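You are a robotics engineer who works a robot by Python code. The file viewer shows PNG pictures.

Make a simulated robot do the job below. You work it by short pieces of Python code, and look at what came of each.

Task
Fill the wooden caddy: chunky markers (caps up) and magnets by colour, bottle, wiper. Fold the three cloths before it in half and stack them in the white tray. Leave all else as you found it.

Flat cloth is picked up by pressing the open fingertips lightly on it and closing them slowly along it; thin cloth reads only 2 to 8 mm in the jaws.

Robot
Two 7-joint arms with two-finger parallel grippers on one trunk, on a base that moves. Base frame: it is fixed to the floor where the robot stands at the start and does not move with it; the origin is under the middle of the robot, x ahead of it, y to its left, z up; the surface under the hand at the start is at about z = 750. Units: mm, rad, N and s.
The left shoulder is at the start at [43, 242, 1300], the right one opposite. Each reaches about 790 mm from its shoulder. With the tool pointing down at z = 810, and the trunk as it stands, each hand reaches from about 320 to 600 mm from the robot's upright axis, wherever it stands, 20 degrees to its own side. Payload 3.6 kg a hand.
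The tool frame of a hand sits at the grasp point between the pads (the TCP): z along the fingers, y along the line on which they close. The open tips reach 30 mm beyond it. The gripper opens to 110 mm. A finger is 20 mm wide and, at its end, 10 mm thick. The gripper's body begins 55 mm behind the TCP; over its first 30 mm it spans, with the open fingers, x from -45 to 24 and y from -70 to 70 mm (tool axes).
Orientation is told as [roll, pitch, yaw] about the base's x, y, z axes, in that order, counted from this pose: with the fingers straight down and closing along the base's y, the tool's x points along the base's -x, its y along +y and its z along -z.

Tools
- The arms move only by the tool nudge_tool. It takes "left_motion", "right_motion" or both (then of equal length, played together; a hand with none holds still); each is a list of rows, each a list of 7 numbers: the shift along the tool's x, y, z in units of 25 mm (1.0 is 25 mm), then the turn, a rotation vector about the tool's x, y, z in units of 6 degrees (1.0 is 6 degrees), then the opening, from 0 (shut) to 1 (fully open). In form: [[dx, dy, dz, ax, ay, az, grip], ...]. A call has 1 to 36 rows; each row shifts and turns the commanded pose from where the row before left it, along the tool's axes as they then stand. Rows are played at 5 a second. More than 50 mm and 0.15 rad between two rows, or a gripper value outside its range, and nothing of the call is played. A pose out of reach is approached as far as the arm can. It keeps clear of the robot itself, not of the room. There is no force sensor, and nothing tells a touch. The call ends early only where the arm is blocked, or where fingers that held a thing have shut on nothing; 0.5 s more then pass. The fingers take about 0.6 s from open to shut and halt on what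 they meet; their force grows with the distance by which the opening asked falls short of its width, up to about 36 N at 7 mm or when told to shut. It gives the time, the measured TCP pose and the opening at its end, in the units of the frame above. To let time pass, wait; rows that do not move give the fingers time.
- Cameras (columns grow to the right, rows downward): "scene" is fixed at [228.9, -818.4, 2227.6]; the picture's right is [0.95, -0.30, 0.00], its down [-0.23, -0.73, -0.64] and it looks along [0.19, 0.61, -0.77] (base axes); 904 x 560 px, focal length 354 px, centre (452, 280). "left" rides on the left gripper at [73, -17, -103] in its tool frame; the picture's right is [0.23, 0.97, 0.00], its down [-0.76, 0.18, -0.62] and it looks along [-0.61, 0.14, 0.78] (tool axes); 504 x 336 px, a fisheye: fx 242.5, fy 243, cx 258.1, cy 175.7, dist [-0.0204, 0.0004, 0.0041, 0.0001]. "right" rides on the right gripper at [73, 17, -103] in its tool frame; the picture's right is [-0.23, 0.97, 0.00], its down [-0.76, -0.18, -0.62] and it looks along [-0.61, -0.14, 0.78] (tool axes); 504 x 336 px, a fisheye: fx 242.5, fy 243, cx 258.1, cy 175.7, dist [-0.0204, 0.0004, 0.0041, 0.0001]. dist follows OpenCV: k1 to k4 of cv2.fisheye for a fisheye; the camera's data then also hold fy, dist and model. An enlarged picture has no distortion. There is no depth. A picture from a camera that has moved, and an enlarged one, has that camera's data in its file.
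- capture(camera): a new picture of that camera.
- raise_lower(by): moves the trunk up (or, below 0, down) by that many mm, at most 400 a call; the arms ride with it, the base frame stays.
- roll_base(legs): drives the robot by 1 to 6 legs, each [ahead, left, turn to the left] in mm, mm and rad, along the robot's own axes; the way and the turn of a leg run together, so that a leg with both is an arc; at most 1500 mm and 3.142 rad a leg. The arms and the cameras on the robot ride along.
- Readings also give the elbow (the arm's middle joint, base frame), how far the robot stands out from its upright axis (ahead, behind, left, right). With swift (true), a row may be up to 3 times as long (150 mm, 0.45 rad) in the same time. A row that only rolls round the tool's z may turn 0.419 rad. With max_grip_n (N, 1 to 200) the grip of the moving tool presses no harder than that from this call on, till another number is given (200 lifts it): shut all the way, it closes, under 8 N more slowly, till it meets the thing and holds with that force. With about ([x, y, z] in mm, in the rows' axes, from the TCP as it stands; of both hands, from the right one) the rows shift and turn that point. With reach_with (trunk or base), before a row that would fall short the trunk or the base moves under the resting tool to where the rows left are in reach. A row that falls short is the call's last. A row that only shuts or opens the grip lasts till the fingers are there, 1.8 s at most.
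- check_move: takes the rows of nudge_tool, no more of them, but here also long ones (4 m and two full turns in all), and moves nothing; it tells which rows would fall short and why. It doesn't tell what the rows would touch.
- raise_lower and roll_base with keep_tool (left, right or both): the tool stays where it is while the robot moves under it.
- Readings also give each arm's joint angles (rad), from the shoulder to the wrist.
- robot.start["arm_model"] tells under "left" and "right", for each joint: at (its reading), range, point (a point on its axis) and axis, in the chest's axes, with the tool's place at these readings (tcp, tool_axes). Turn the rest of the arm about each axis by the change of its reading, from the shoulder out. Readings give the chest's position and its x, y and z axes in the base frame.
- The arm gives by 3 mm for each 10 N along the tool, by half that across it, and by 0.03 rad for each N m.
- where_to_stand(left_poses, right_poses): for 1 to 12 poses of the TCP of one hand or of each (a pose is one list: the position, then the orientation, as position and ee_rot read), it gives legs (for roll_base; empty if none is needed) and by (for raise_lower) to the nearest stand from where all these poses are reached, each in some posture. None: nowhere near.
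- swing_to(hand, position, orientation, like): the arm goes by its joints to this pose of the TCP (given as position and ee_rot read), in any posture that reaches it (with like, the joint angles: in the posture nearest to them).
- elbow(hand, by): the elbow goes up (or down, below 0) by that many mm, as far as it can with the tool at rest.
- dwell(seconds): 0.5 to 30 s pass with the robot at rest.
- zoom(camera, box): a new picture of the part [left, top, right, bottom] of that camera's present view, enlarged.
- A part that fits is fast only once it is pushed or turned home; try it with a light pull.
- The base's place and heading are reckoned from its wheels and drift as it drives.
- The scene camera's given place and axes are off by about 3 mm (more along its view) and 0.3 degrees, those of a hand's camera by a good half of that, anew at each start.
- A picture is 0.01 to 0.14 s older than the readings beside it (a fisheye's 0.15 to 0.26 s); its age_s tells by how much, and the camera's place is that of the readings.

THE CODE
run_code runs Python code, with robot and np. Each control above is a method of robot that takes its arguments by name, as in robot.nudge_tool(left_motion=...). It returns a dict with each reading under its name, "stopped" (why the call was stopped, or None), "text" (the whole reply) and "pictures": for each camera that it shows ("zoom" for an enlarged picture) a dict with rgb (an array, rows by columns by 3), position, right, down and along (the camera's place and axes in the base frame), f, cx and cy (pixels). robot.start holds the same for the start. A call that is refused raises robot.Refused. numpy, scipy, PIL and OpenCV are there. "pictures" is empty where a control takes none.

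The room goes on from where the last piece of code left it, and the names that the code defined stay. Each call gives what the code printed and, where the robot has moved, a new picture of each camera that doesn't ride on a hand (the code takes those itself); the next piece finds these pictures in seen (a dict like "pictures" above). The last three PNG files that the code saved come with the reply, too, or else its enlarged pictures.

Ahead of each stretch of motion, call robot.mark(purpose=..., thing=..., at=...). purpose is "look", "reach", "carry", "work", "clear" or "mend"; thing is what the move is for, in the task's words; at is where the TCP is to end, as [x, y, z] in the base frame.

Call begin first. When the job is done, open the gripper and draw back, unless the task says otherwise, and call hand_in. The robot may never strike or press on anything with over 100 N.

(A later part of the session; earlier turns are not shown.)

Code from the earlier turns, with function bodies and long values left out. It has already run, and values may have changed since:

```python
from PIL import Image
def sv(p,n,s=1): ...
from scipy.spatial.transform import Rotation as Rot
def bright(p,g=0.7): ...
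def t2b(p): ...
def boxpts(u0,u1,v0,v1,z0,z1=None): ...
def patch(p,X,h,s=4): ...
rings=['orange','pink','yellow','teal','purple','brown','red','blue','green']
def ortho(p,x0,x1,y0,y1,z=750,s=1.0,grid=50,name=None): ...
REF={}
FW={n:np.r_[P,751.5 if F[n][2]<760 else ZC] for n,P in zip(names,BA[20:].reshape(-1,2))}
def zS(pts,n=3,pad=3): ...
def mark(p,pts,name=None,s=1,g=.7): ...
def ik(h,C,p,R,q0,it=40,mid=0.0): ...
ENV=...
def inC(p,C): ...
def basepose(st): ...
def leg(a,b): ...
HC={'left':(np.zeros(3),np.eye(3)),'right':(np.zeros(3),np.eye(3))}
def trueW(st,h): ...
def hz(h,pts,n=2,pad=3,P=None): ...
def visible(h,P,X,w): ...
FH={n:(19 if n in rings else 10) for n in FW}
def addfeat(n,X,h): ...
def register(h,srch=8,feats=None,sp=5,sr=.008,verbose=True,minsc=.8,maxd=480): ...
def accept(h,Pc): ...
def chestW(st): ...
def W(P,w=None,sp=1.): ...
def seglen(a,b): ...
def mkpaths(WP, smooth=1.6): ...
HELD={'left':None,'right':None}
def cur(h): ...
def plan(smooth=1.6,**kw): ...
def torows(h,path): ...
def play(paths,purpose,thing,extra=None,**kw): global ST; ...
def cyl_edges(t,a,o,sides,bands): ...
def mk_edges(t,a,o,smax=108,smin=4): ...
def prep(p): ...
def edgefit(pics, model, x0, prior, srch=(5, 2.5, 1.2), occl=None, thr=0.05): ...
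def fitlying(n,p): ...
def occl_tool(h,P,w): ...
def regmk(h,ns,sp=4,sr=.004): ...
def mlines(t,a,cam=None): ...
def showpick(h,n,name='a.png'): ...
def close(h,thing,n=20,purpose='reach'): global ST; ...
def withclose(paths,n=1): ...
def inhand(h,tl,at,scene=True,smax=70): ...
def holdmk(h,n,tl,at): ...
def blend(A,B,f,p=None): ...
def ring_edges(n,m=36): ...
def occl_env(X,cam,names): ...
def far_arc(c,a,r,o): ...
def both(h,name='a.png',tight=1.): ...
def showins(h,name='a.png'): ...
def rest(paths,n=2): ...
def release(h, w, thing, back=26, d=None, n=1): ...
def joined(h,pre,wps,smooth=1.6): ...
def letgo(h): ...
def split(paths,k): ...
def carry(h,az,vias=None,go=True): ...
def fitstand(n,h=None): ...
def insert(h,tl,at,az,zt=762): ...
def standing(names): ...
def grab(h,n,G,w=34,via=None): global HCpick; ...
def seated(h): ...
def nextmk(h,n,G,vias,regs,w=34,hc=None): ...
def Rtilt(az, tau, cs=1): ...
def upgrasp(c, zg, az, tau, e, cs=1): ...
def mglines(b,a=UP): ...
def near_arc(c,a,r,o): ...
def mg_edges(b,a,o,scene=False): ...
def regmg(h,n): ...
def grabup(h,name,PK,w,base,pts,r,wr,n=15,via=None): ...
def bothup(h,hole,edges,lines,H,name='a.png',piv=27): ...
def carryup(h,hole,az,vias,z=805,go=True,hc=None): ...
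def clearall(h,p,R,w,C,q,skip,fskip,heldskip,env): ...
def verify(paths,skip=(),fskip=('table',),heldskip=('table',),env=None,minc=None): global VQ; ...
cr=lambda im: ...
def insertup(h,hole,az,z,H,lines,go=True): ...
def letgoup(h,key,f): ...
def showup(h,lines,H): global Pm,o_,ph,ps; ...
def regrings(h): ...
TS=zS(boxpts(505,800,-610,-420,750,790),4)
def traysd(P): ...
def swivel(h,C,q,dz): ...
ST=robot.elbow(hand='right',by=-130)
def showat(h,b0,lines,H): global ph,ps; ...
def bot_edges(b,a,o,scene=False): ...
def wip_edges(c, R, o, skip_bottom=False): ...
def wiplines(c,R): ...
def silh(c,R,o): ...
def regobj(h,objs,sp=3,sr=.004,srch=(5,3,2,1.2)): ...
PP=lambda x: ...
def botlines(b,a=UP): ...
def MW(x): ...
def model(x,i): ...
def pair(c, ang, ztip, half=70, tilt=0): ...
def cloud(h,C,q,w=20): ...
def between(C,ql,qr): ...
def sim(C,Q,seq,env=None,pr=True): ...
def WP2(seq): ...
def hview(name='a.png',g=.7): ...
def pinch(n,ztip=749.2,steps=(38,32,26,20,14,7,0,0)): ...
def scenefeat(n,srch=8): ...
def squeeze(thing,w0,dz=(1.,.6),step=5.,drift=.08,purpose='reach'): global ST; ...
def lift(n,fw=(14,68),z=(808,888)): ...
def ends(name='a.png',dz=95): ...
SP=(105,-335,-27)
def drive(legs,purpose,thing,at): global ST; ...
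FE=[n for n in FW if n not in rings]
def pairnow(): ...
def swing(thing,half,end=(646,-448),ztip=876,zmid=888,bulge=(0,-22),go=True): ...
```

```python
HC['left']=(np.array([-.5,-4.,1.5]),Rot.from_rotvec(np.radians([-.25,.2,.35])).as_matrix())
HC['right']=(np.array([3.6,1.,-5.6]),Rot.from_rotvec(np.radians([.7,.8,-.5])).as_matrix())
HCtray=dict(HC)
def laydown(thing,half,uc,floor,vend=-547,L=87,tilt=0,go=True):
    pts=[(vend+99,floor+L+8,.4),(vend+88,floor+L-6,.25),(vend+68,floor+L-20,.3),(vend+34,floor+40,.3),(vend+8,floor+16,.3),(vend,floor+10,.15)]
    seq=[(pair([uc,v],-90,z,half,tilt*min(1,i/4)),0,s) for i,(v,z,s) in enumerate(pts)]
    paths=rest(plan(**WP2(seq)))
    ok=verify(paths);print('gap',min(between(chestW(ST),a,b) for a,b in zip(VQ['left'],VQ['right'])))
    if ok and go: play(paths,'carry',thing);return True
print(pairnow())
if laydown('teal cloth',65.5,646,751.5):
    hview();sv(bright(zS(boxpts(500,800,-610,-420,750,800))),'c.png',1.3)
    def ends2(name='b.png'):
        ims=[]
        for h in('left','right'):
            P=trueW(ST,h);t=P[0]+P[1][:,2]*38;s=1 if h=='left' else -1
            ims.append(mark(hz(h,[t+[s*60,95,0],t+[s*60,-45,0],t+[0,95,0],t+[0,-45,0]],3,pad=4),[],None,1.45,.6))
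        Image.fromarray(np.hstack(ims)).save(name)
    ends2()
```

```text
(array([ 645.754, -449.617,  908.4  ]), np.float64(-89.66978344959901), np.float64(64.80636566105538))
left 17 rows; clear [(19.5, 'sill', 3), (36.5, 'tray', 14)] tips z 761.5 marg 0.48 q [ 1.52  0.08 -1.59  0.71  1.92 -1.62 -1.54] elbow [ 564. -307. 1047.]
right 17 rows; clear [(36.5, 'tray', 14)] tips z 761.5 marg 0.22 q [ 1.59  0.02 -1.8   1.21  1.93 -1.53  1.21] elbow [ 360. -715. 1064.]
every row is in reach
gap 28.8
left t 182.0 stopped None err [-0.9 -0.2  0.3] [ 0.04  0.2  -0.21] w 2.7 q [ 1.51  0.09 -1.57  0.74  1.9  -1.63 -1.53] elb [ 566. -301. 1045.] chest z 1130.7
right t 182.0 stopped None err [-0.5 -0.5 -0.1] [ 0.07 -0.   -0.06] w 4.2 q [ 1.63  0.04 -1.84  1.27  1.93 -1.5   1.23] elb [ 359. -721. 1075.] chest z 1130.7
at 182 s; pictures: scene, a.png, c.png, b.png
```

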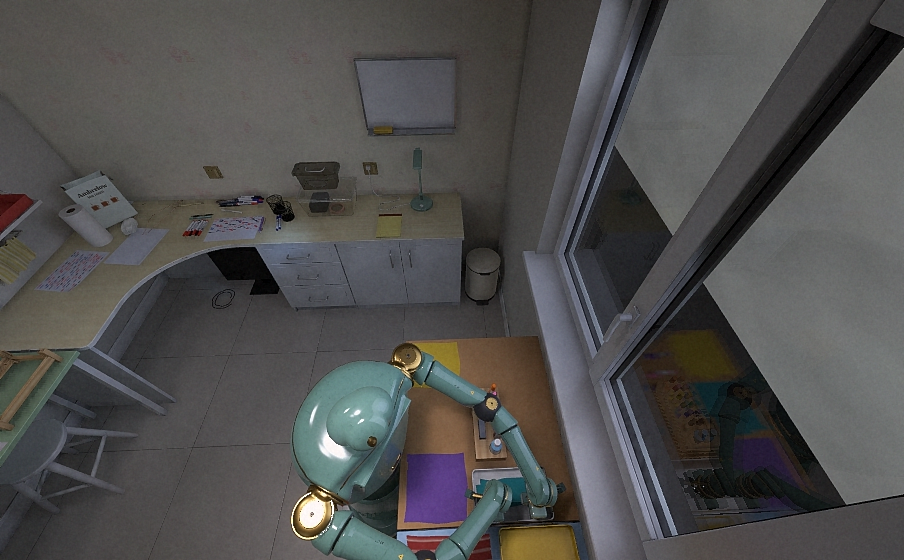

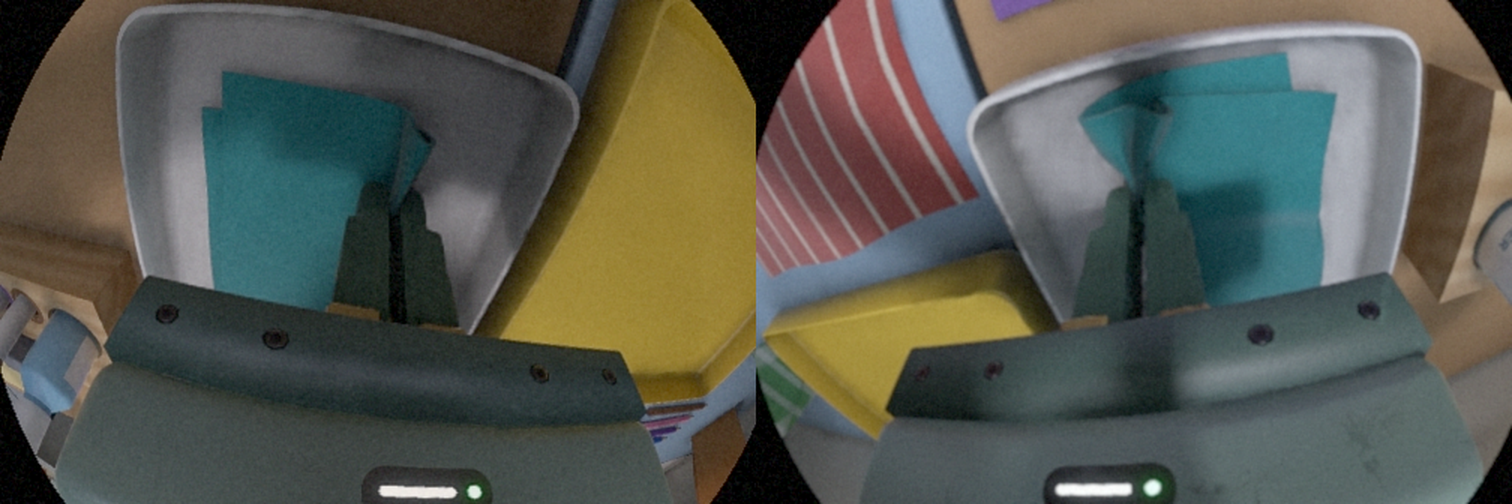

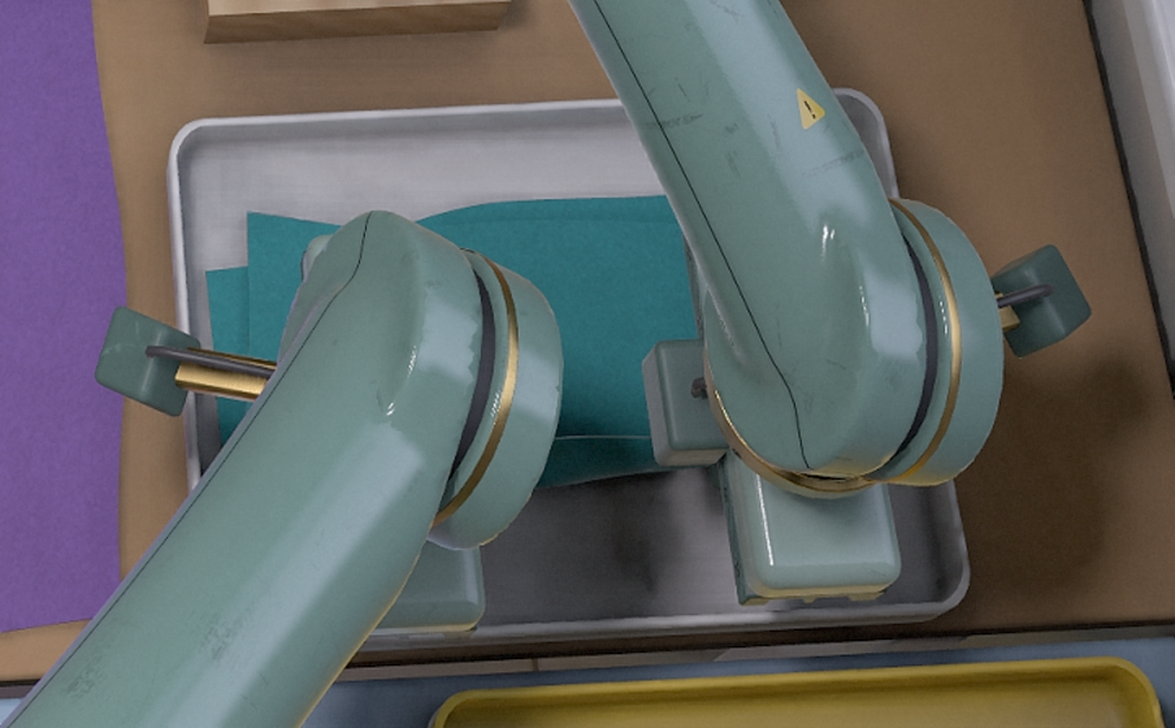

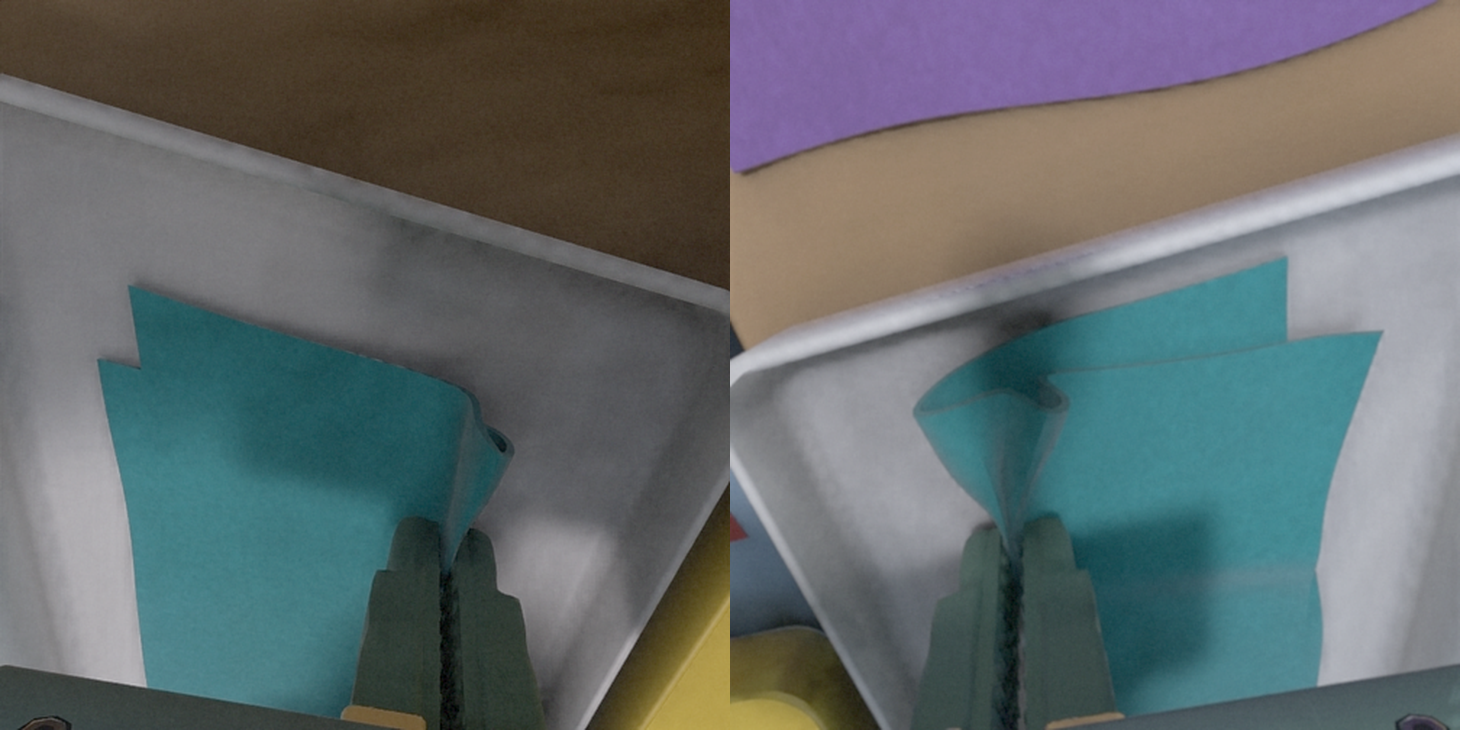

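```python
import inspect
p=zS(boxpts(246,800,-620,150,749,800),3)
Image.fromarray(bright(p,.8)['rgb']).save('a.png')
hview('b.png')
ends2('c.png')
print(cur('left')[0],cur('right')[0],pairnow())
```

```text
[ 710.589 -547.24   791.8  ] [ 580.003 -547.542  791.4  ] (array([ 645.296, -547.391,  791.6  ]), np.float64(-89.86738080072423), np.float64(65.29343934360766))
at 182 s; pictures: a.png, b.png, c.png
```

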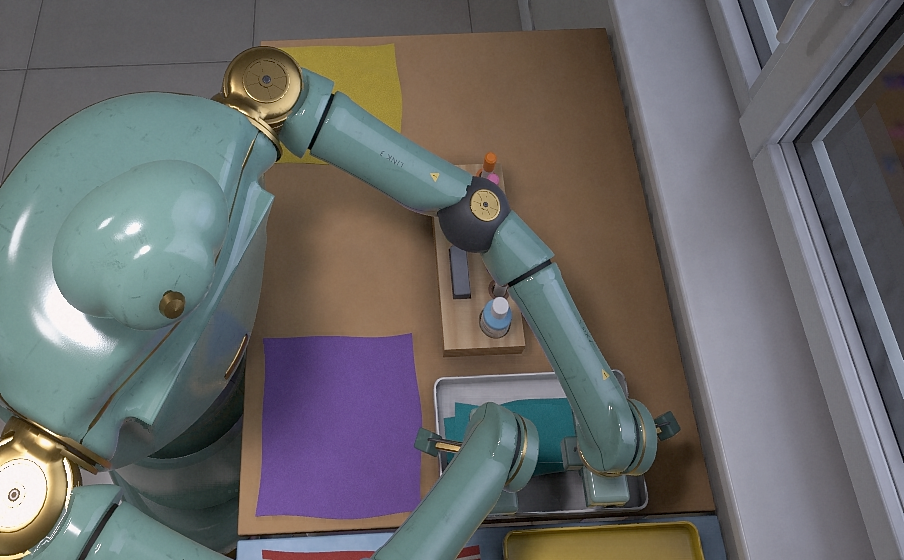

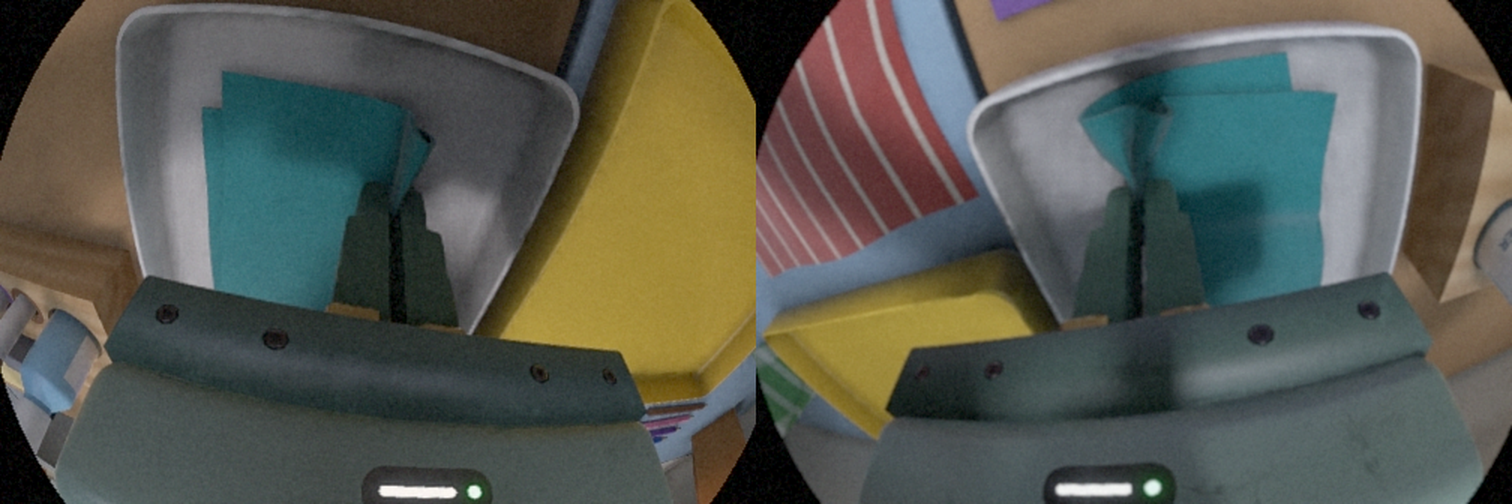

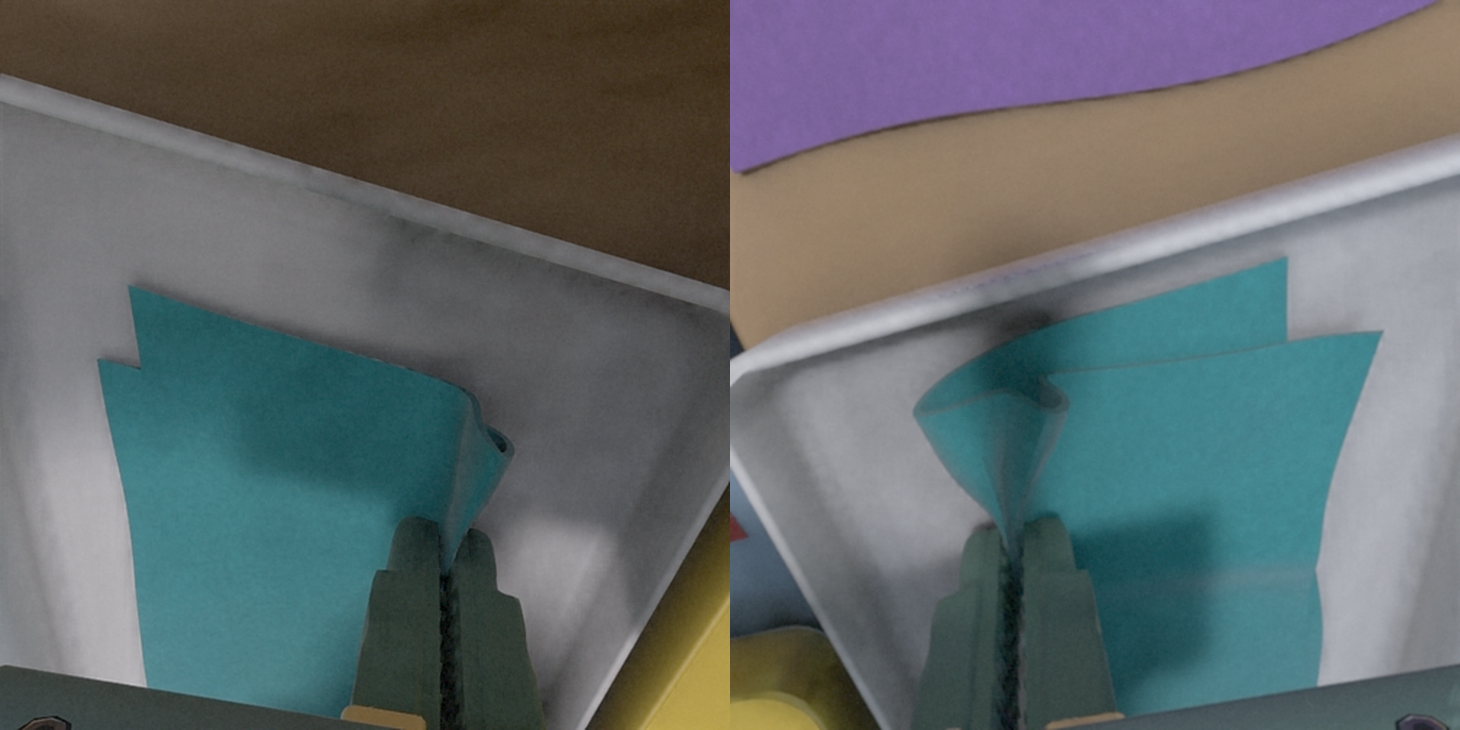

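```python
c,an,hf=pairnow()
seq=[(pair([c[0],-552],-90,761.5,hf),18,.12),(pair([c[0],-563],-90,764,hf),20,.2),(pair([c[0],-566],-90,780,hf),22,.3),(pair([c[0]-4,-556],-90,815,hf),30,.5),(pair([c[0]-15,-530],-90,862,hf+2),45,.6)]
paths=rest(plan(**WP2(seq)))
ok=verify(paths,minc=4);print(ok,'gap',min(between(chestW(ST),a,b) for a,b in zip(VQ['left'],VQ['right'])))
for p,R,w in paths['left']: print((p+R[:,2]*30).round(1),round(w,1))
```

```text
left 11 rows; clear [(11.6, 'tray', 3), (22.0, 'sill', 4)] tips z 761.7 marg 0.4 q [ 1.68  0.25 -1.55  1.08  2.07 -1.85 -1.26] elbow [ 593. -261. 1097.]
right 11 rows; clear [(11.6, 'tray', 3)] tips z 761.4 marg 0.42 q [ 1.83  0.06 -1.79  1.42  2.15 -1.64  1.37] elbow [ 360. -729. 1137.]
every row is in reach
True gap 25.8
[ 710.5 -548.9  761.7] 6.2
[ 710.6 -554.6  762.2] 16.6
[ 710.6 -561.4  765.9] 19.9
[ 710.4 -564.6  776.5] 21.7
[ 709.  -562.   793.8] 25.2
[ 706.3 -555.   814.4] 30.2
[ 702.6 -544.5  835.9] 36.7
[ 698.9 -533.9  855. ] 42.8
[ 697.6 -530.   862. ] 45.0
[ 697.6 -530.   862. ] 45.0
[ 697.6 -530.   862. ] 45.0
at 182 s; pictures: scene
```

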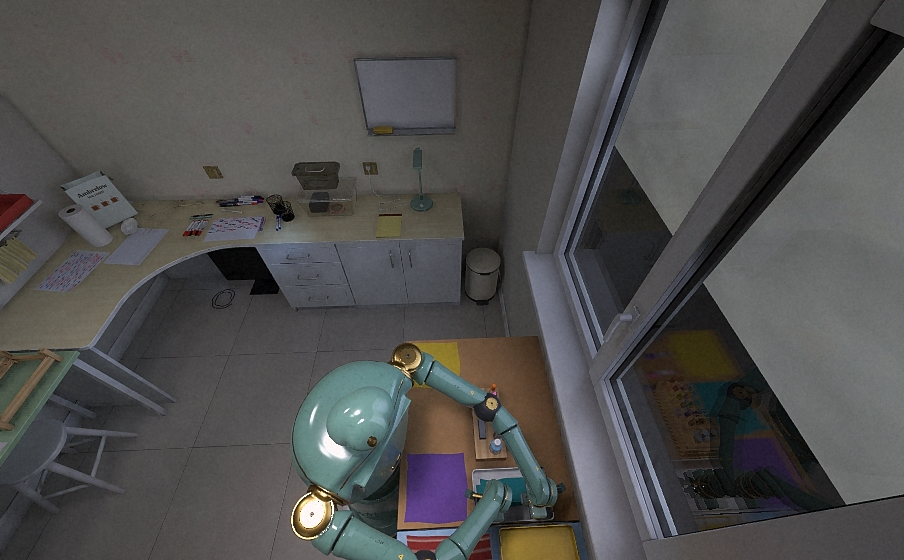

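```python
for h in paths:
    p,R=cur(h); paths[h]=[(p,R,14.)]+[(p_,R_,max(w_,16.)) for p_,R_,w_ in paths[h]]
play(paths,'clear','teal cloth')
hview('a.png')
p=zS(boxpts(500,800,-610,-420,749,800),3)
Image.fromarray(bright(p,.8)['rgb']).save('b.png')
```

```text
left t 184.9 stopped None err [-0.4  0.5  0.2] [-0.08  0.03  0.42] w 43.2 q [ 1.69  0.27 -1.58  1.1   2.09 -1.82 -1.26] elb [ 594. -256. 1102.] chest z 1131.2
right t 184.9 stopped None err [0.3 0.  0.6] [-0.1  -0.12 -0.06] w 43.2 q [ 1.84  0.07 -1.78  1.46  2.13 -1.64  1.39] elb [ 358. -732. 1143.] chest z 1131.2
at 185 s; pictures: scene, a.png, b.png
```

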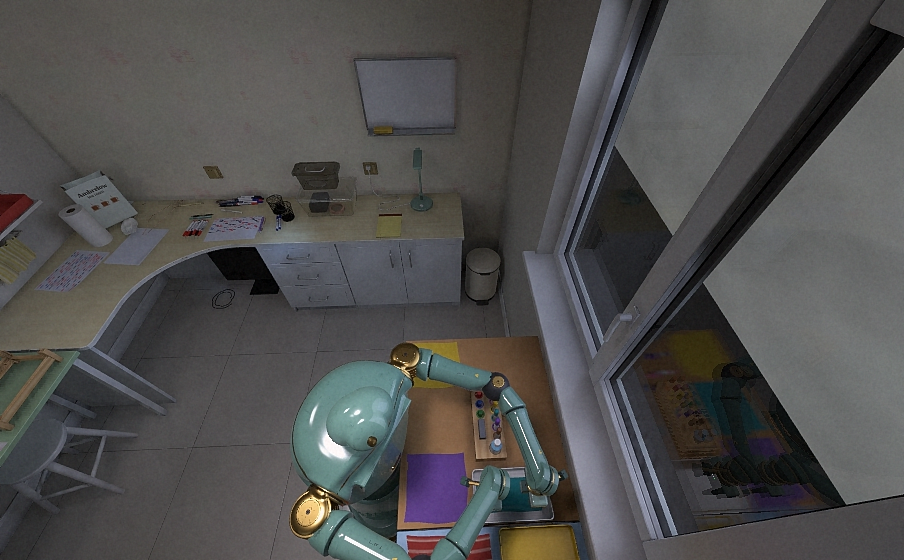

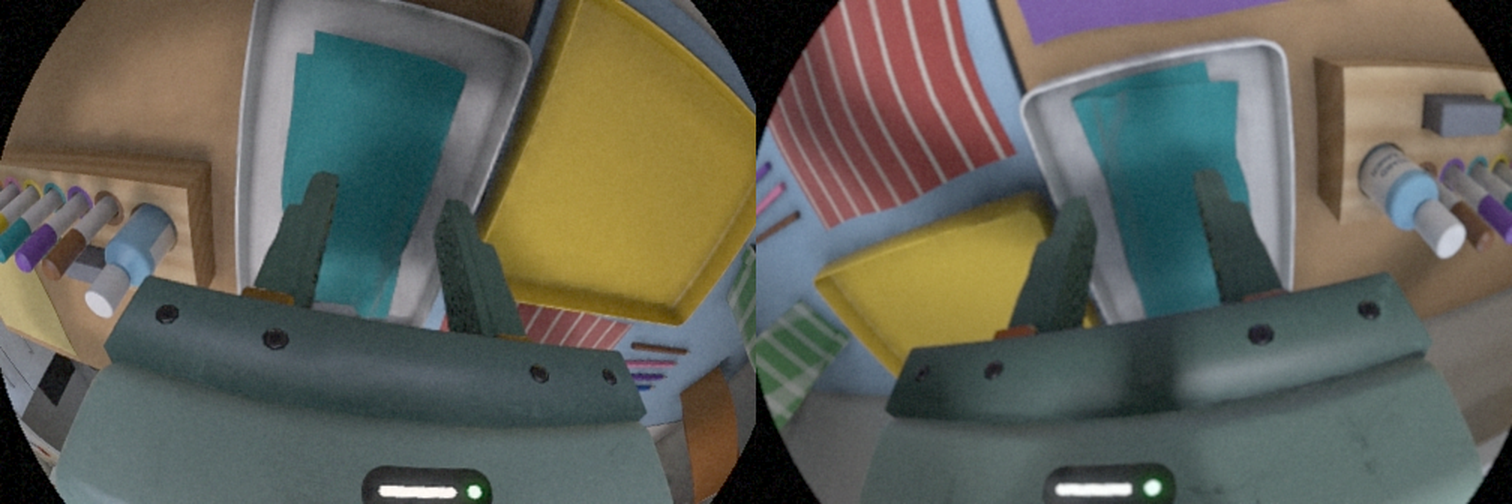

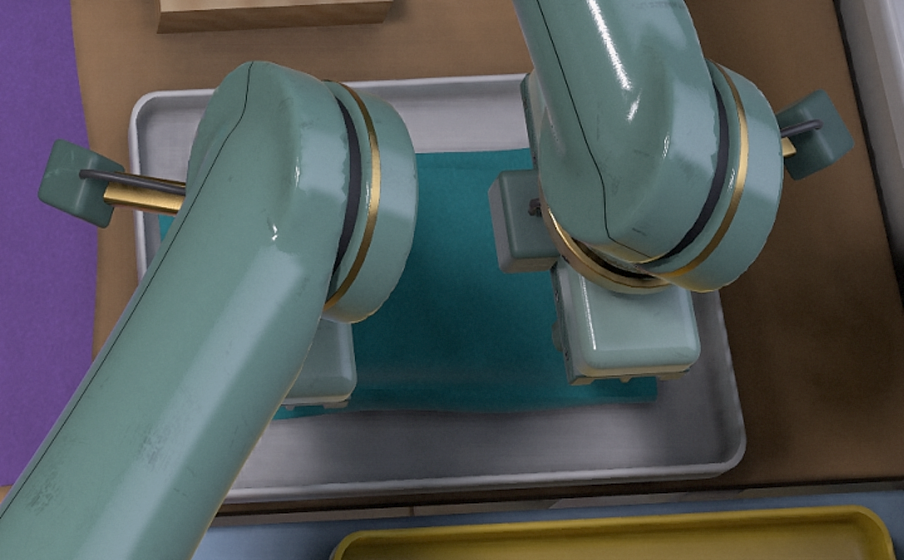

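```python
for h in('left','right'):
    Pc=register(h,feats=FE)
    if Pc is not None: accept(h,Pc)
ql=hz('left',boxpts(520,780,-590,-445,753),3);qr=hz('right',boxpts(520,780,-590,-445,753),3)
sv(bright(ql,.6),'a.png');sv(bright(qr,.6),'b.png')
o=[ortho(bright(q,.6),500,800,-610,-420,754,3,25) for q in(ql,qr)]
Image.fromarray(np.hstack(o)).save('c.png')
```

```text
no features ['c3', 'c2', 's1', 's2', 's3', 'k4']
right reg [('p2', 1.0, 0.3), ('c4', 0.93, 0.7), ('s2', 0.88, 0.9), ('s3', 0.82, 1.9), ('k1', 0.99, 1.3)] 
  true-told [ 2.9 -1.1 -5.6] [ 1.48  0.76 -0.4 ] sd [1.  1.  0.8] [0.36 0.43 0.15] true [ 562.6 -532.   892.6]
at 185 s; pictures: a.png, b.png, c.png
```

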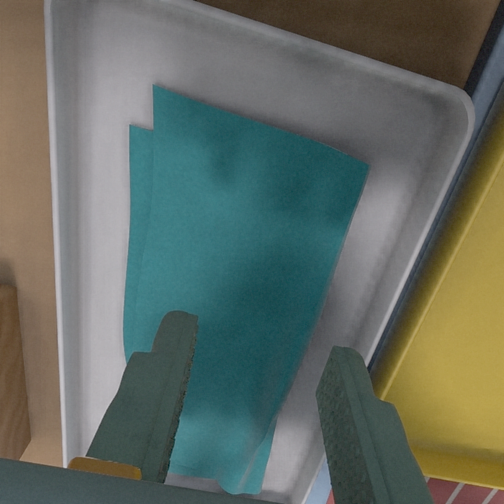

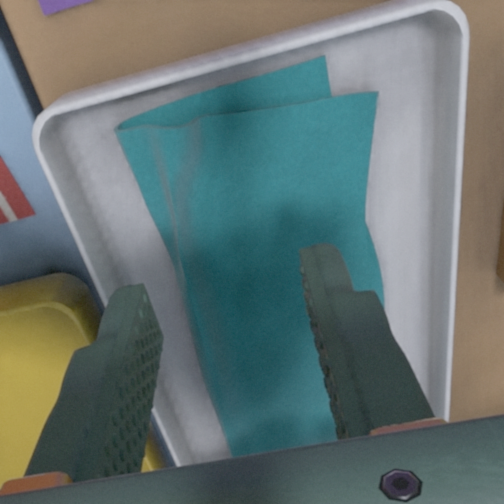

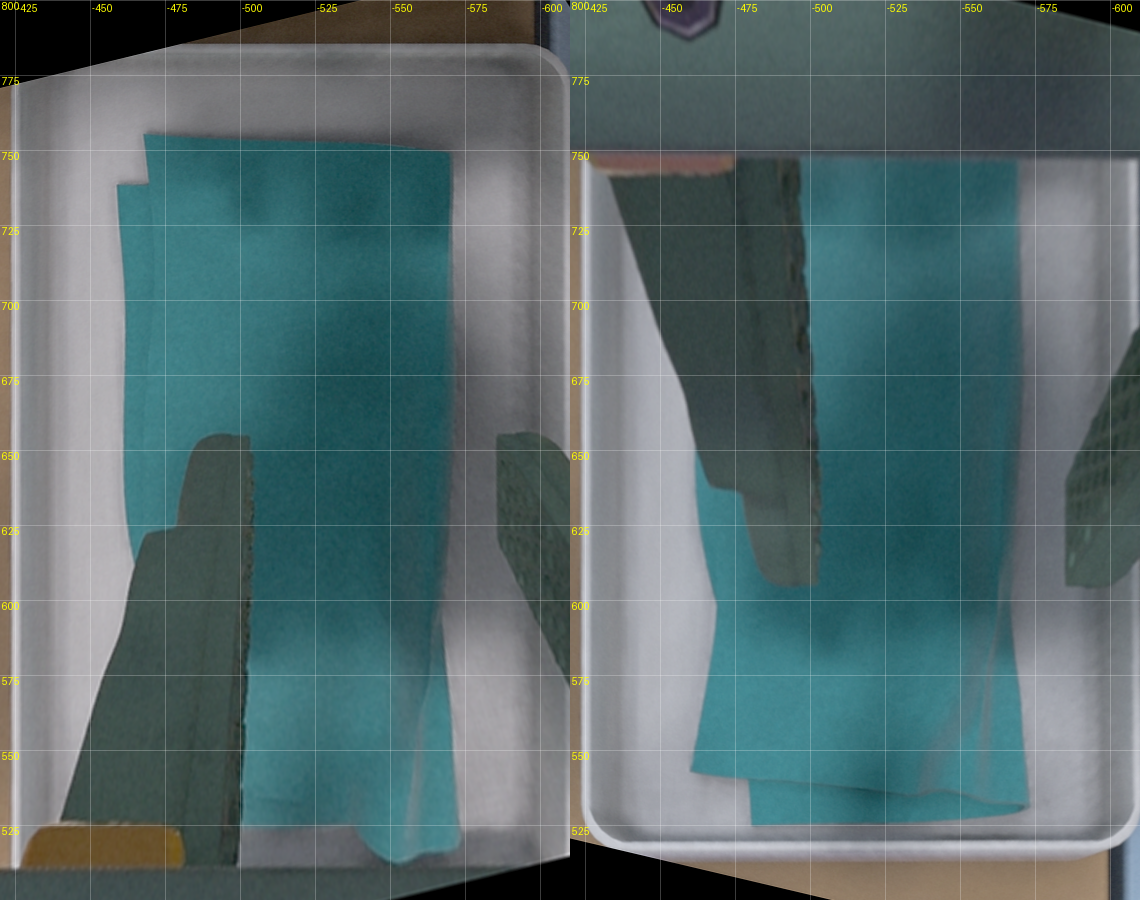

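```python
Rr=pair([0,0],-90,0,66)['right'][1]
def tipP(u,v,z,R=Rr): return (np.array([u,v,z],float)-30*R[:,2],R)
paths=rest(plan(right=[W(tipP(553,-490,812),10,.7),W(tipP(549,-465,772),0,.45)]))
print(verify(paths))
# the rest of the way, for clearance only
pp=mkpaths({'right':[W(tipP(549,-465,772),0),W(tipP(549,-465,752),0,.3),W(tipP(535,-470,752),0,.2),W(tipP(537,-475,800),0,.4)]})
C=chestW(ST);q=VQ['right'][-1]
for p,R,w in pp['right']:
    q,e=ik('right',C,p,R,q,mid=1);print((p+30*R[:,2]).round(),sorted([(round(float(c),1),n) for n,c in clearall('right',p,R,w,C,q,(),('table',),('table',),ENV).items()])[:3])
print(ENV.keys() if isinstance(ENV,dict) else ENV)
```

```text
right 9 rows; clear [(16.0, 'tray', 6), (36.5, 'sbottle', 6)] tips z 772.0 marg 0.3 q [ 1.65 -0.11 -1.87  1.33  1.95 -1.51  1.43] elbow [ 375. -679. 1080.]
every row is in reach
True
[ 549. -465.  768.] [(16.0, 'tray'), (35.4, 'sbottle'), (47.0, 'caddy')]
[ 549. -465.  758.] [(13.1, 'tray'), (34.8, 'sbottle'), (47.1, 'caddy')]
[ 544. -467.  752.] [(12.7, 'tray'), (38.6, 'sbottle'), (42.5, 'caddy')]
[ 538. -469.  754.] [(9.8, 'tray'), (44.6, 'caddy'), (45.0, 'sbottle')]
[ 536. -471.  764.] [(7.5, 'tray'), (48.2, 'sbottle'), (53.3, 'caddy')]
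[ 536. -473.  780.] [(8.2, 'tray'), (52.9, 'sbottle'), (56.8, 'caddy')]
[ 537. -474.  795.] [(16.3, 'tray'), (57.6, 'sbottle'), (61.5, 'caddy')]
[ 537. -475.  800.] [(21.0, 'tray'), (58.2, 'sbottle'), (62.1, 'caddy')]
dict_keys(['table', 'wall', 'sill', 'window', 'caddy', 'tray', 'sbrown', 'spurple', 'steal', 'syellow', 'spink', 'sorange', 'pgreen', 'pblue', 'pred', 'sbottle', 'pwiper'])
at 185 s; pictures: scene
```

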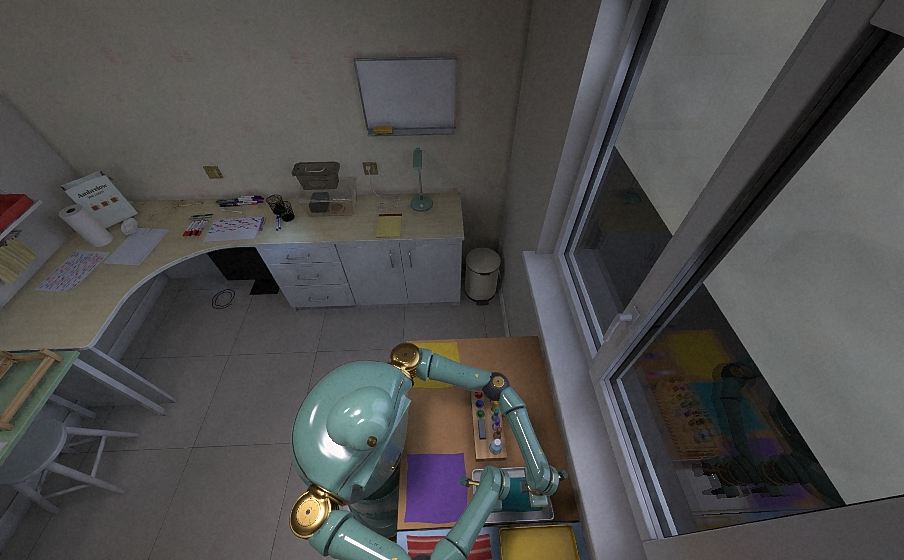

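```python
g=min(between(chestW(ST),np.array(ST['left_joint angles']),b) for b in VQ['right']);print('gap',g)
if g>15:
    play(paths,'mend','teal cloth')
    Pc=register('right',feats=FE)
    if Pc is not None: accept('right',Pc)
    q=hz('right',boxpts(510,610,-530,-435,753),4)
    P=trueW(ST,'right');t=P[0]+30*P[1][:,2];print(t)
    fp=lambda u,v,z:np.array([[u-10,v-10,z],[u+10,v-10,z],[u+10,v+10,z],[u-10,v+10,z],[u-10,v-10,z]])
    mark(q,[fp(t[0],t[1],753),fp(t[0],t[1],t[2])],'a.png',1.6,.6)
    Image.fromarray(ortho(bright(q,.6),505,610,-530,-435,753,7,10)).save('b.png')
```

```text
gap 35.8
right t 186.8 stopped None err [-0.2  0.8 -0.7] [-0.    0.12  0.03] w 0.0 q [ 1.67 -0.12 -1.88  1.36  1.95 -1.52  1.47] elb [ 376. -677. 1086.] chest z 1131.2
right reg [('p1', 1.0, 0.8), ('p2', 0.99, 0.6), ('c4', 0.9, 1.0), ('s2', 0.86, 0.2), ('s3', 0.84, 1.8)] 
  true-told [ 1.5 -1.  -5.2] [ 1.35  0.69 -0.46] sd [0.3 0.4 0.3] [0.21 0.34 0.13] true [ 547.3 -464.2  801.7]
[ 547.294 -464.253  771.706]
at 187 s; pictures: scene, a.png, b.png
```

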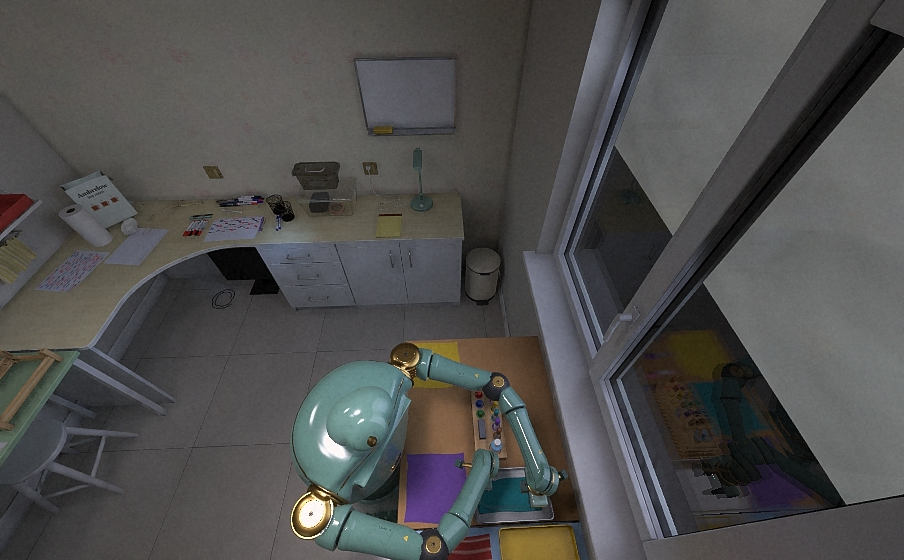

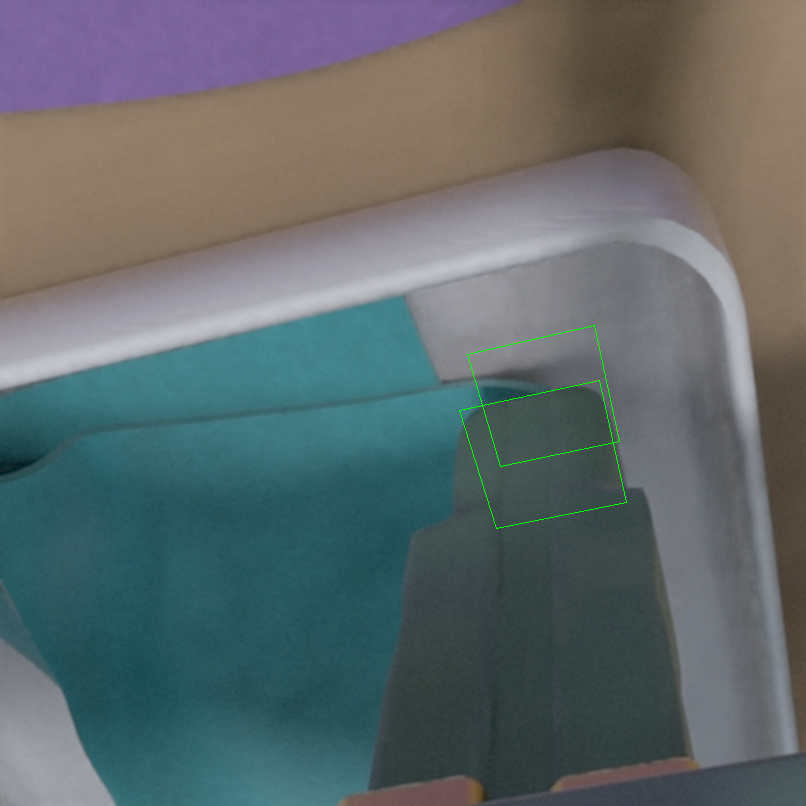

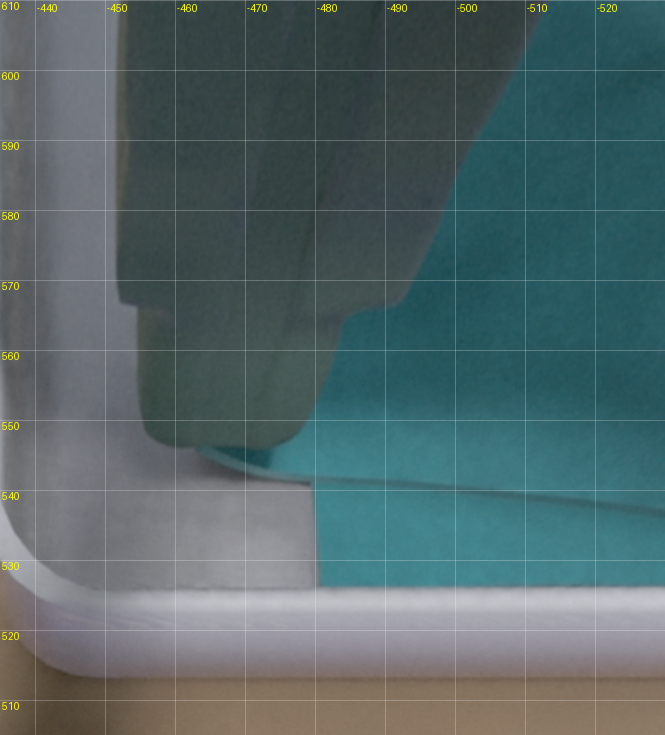

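```python
q=hz('right',boxpts(532,560,-490,-450,755),4)
a=mark(q,[],None,1.3,.6)
q2=hz('left',boxpts(520,600,-510,-440,753,775),4)
b=mark(q2,[],None,1.3,.6)
Image.fromarray(np.hstack([a,b])).save('a.png')
sv(bright(zS(boxpts(500,800,-610,-420,749,800),3),.7),'b.png')
hview('c.png')
```

```text
at 187 s; pictures: a.png, b.png, c.png
```

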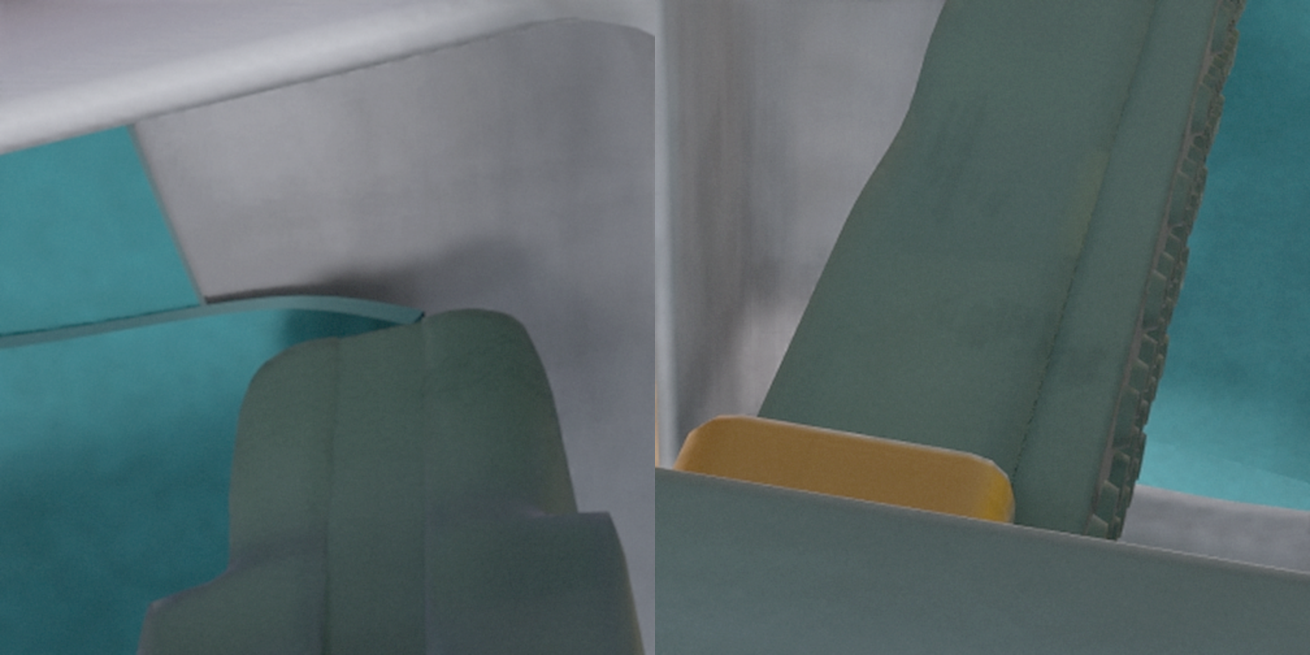

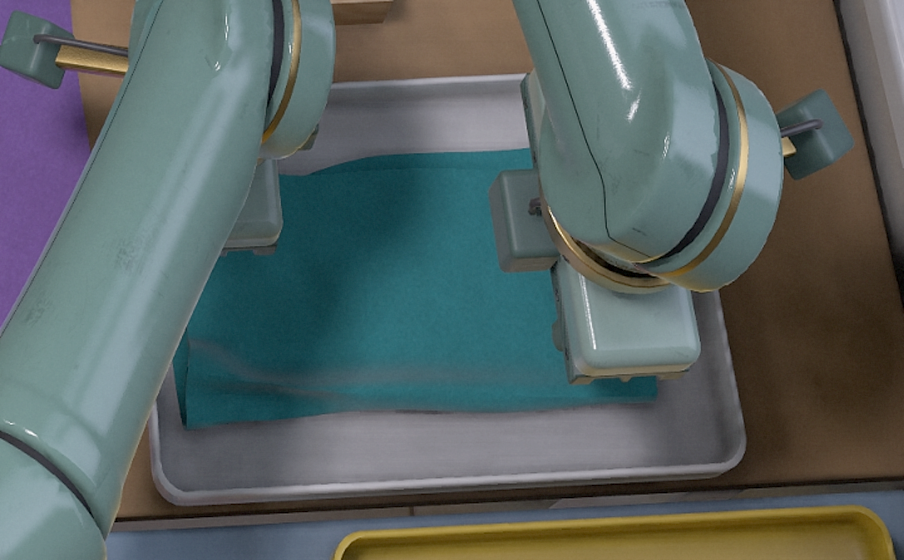

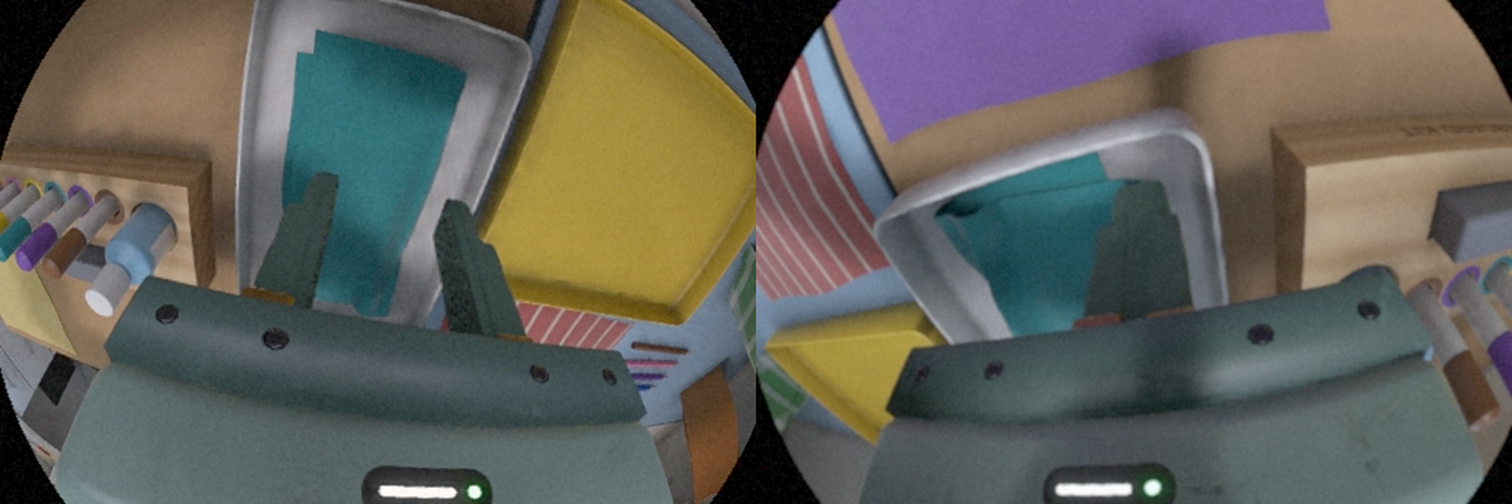

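```python
paths=rest(plan(right=[W(tipP(550,-464.5,757),0,.3),W(tipP(550,-464.5,750),0,.12)]))
if verify(paths):
    play(paths,'mend','teal cloth')
    P=trueW(ST,'right');print(P[0]+30*P[1][:,2])
    q=hz('right',boxpts(510,610,-580,-435,753),4);mark(q,[],'a.png',1.5,.6)
```

```text
right 7 rows; clear [(10.5, 'tray', 3), (33.5, 'sbottle', 6), (39.8, 'caddy', 4)] tips z 750.0 marg 0.28 q [ 1.59 -0.12 -1.87  1.28  1.9  -1.49  1.41] elbow [ 373. -674. 1062.]
every row is in reach
right t 188.3 stopped None err [-0.1 -0.   3.1] [-0.02 -0.01 -0.03] w 0.0 q [ 1.62 -0.13 -1.89  1.31  1.91 -1.5   1.44] elb [ 375. -673. 1073.] chest z 1131.3
[ 549.9   -464.54   753.106]
at 188 s; pictures: scene, a.png
```

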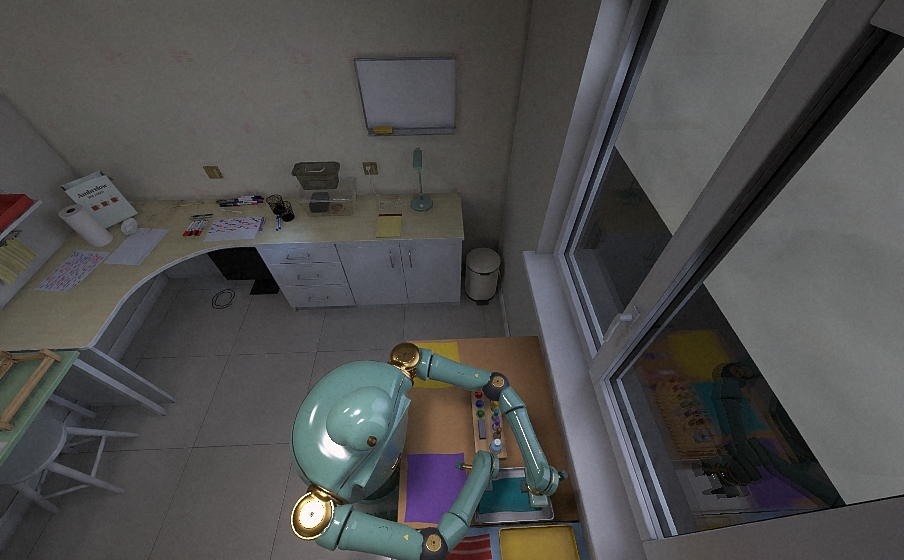

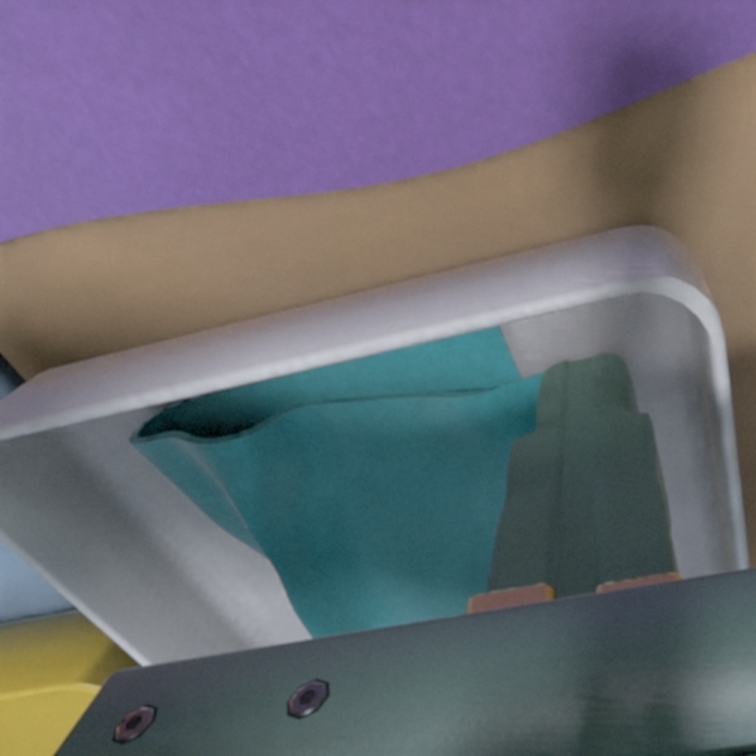

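```python
paths=rest(plan(right=[W(tipP(548,-465,750.8),0,.06),W(tipP(535,-470,750.8),0,.08)]))
print([(p+30*R[:,2]).round(1) for p,R,w in paths['right']])
if verify(paths,minc=4):
    play(paths,'mend','teal cloth')
    P=trueW(ST,'right');print(P[0]+30*P[1][:,2])
    q=hz('right',boxpts(510,610,-580,-435,753),4);mark(q,[],'a.png',1.5,.6)
    sv(bright(zS(boxpts(500,800,-610,-420,749,800),3),.7),'b.png')
    ql=hz('left',boxpts(520,780,-590,-445,753),3);Image.fromarray(ortho(bright(ql,.6),500,800,-610,-420,754,3,25)).save('c.png')
```

```text
[array([ 549.4, -464.7,  752.5]), array([ 547.7, -465.2,  751.2]), array([ 544.9, -466.2,  750.8]), array([ 541.8, -467.4,  750.8]), array([ 538.7, -468.6,  750.8]), array([ 536. , -469.6,  750.8]), array([ 535. , -470. ,  750.8]), array([ 535. , -470. ,  750.8]), array([ 535. , -470. ,  750.8])]
right 9 rows; clear [(7.0, 'tray', 6), (34.0, 'sbottle', 0)] tips z 750.8 marg 0.28 q [ 1.61 -0.08 -1.89  1.38  1.88 -1.47  1.45] elbow [ 370. -687. 1067.]
every row is in reach
right t 190.2 stopped None err [1.5 0.7 2.1] [-0.02 -0.35 -0.03] w 0.0 q [ 1.64 -0.09 -1.9   1.4   1.88 -1.48  1.48] elb [ 372. -685. 1075.] chest z 1131.3
[ 536.67  -469.36   752.906]
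at 190 s; pictures: scene, a.png, b.png, c.png
```

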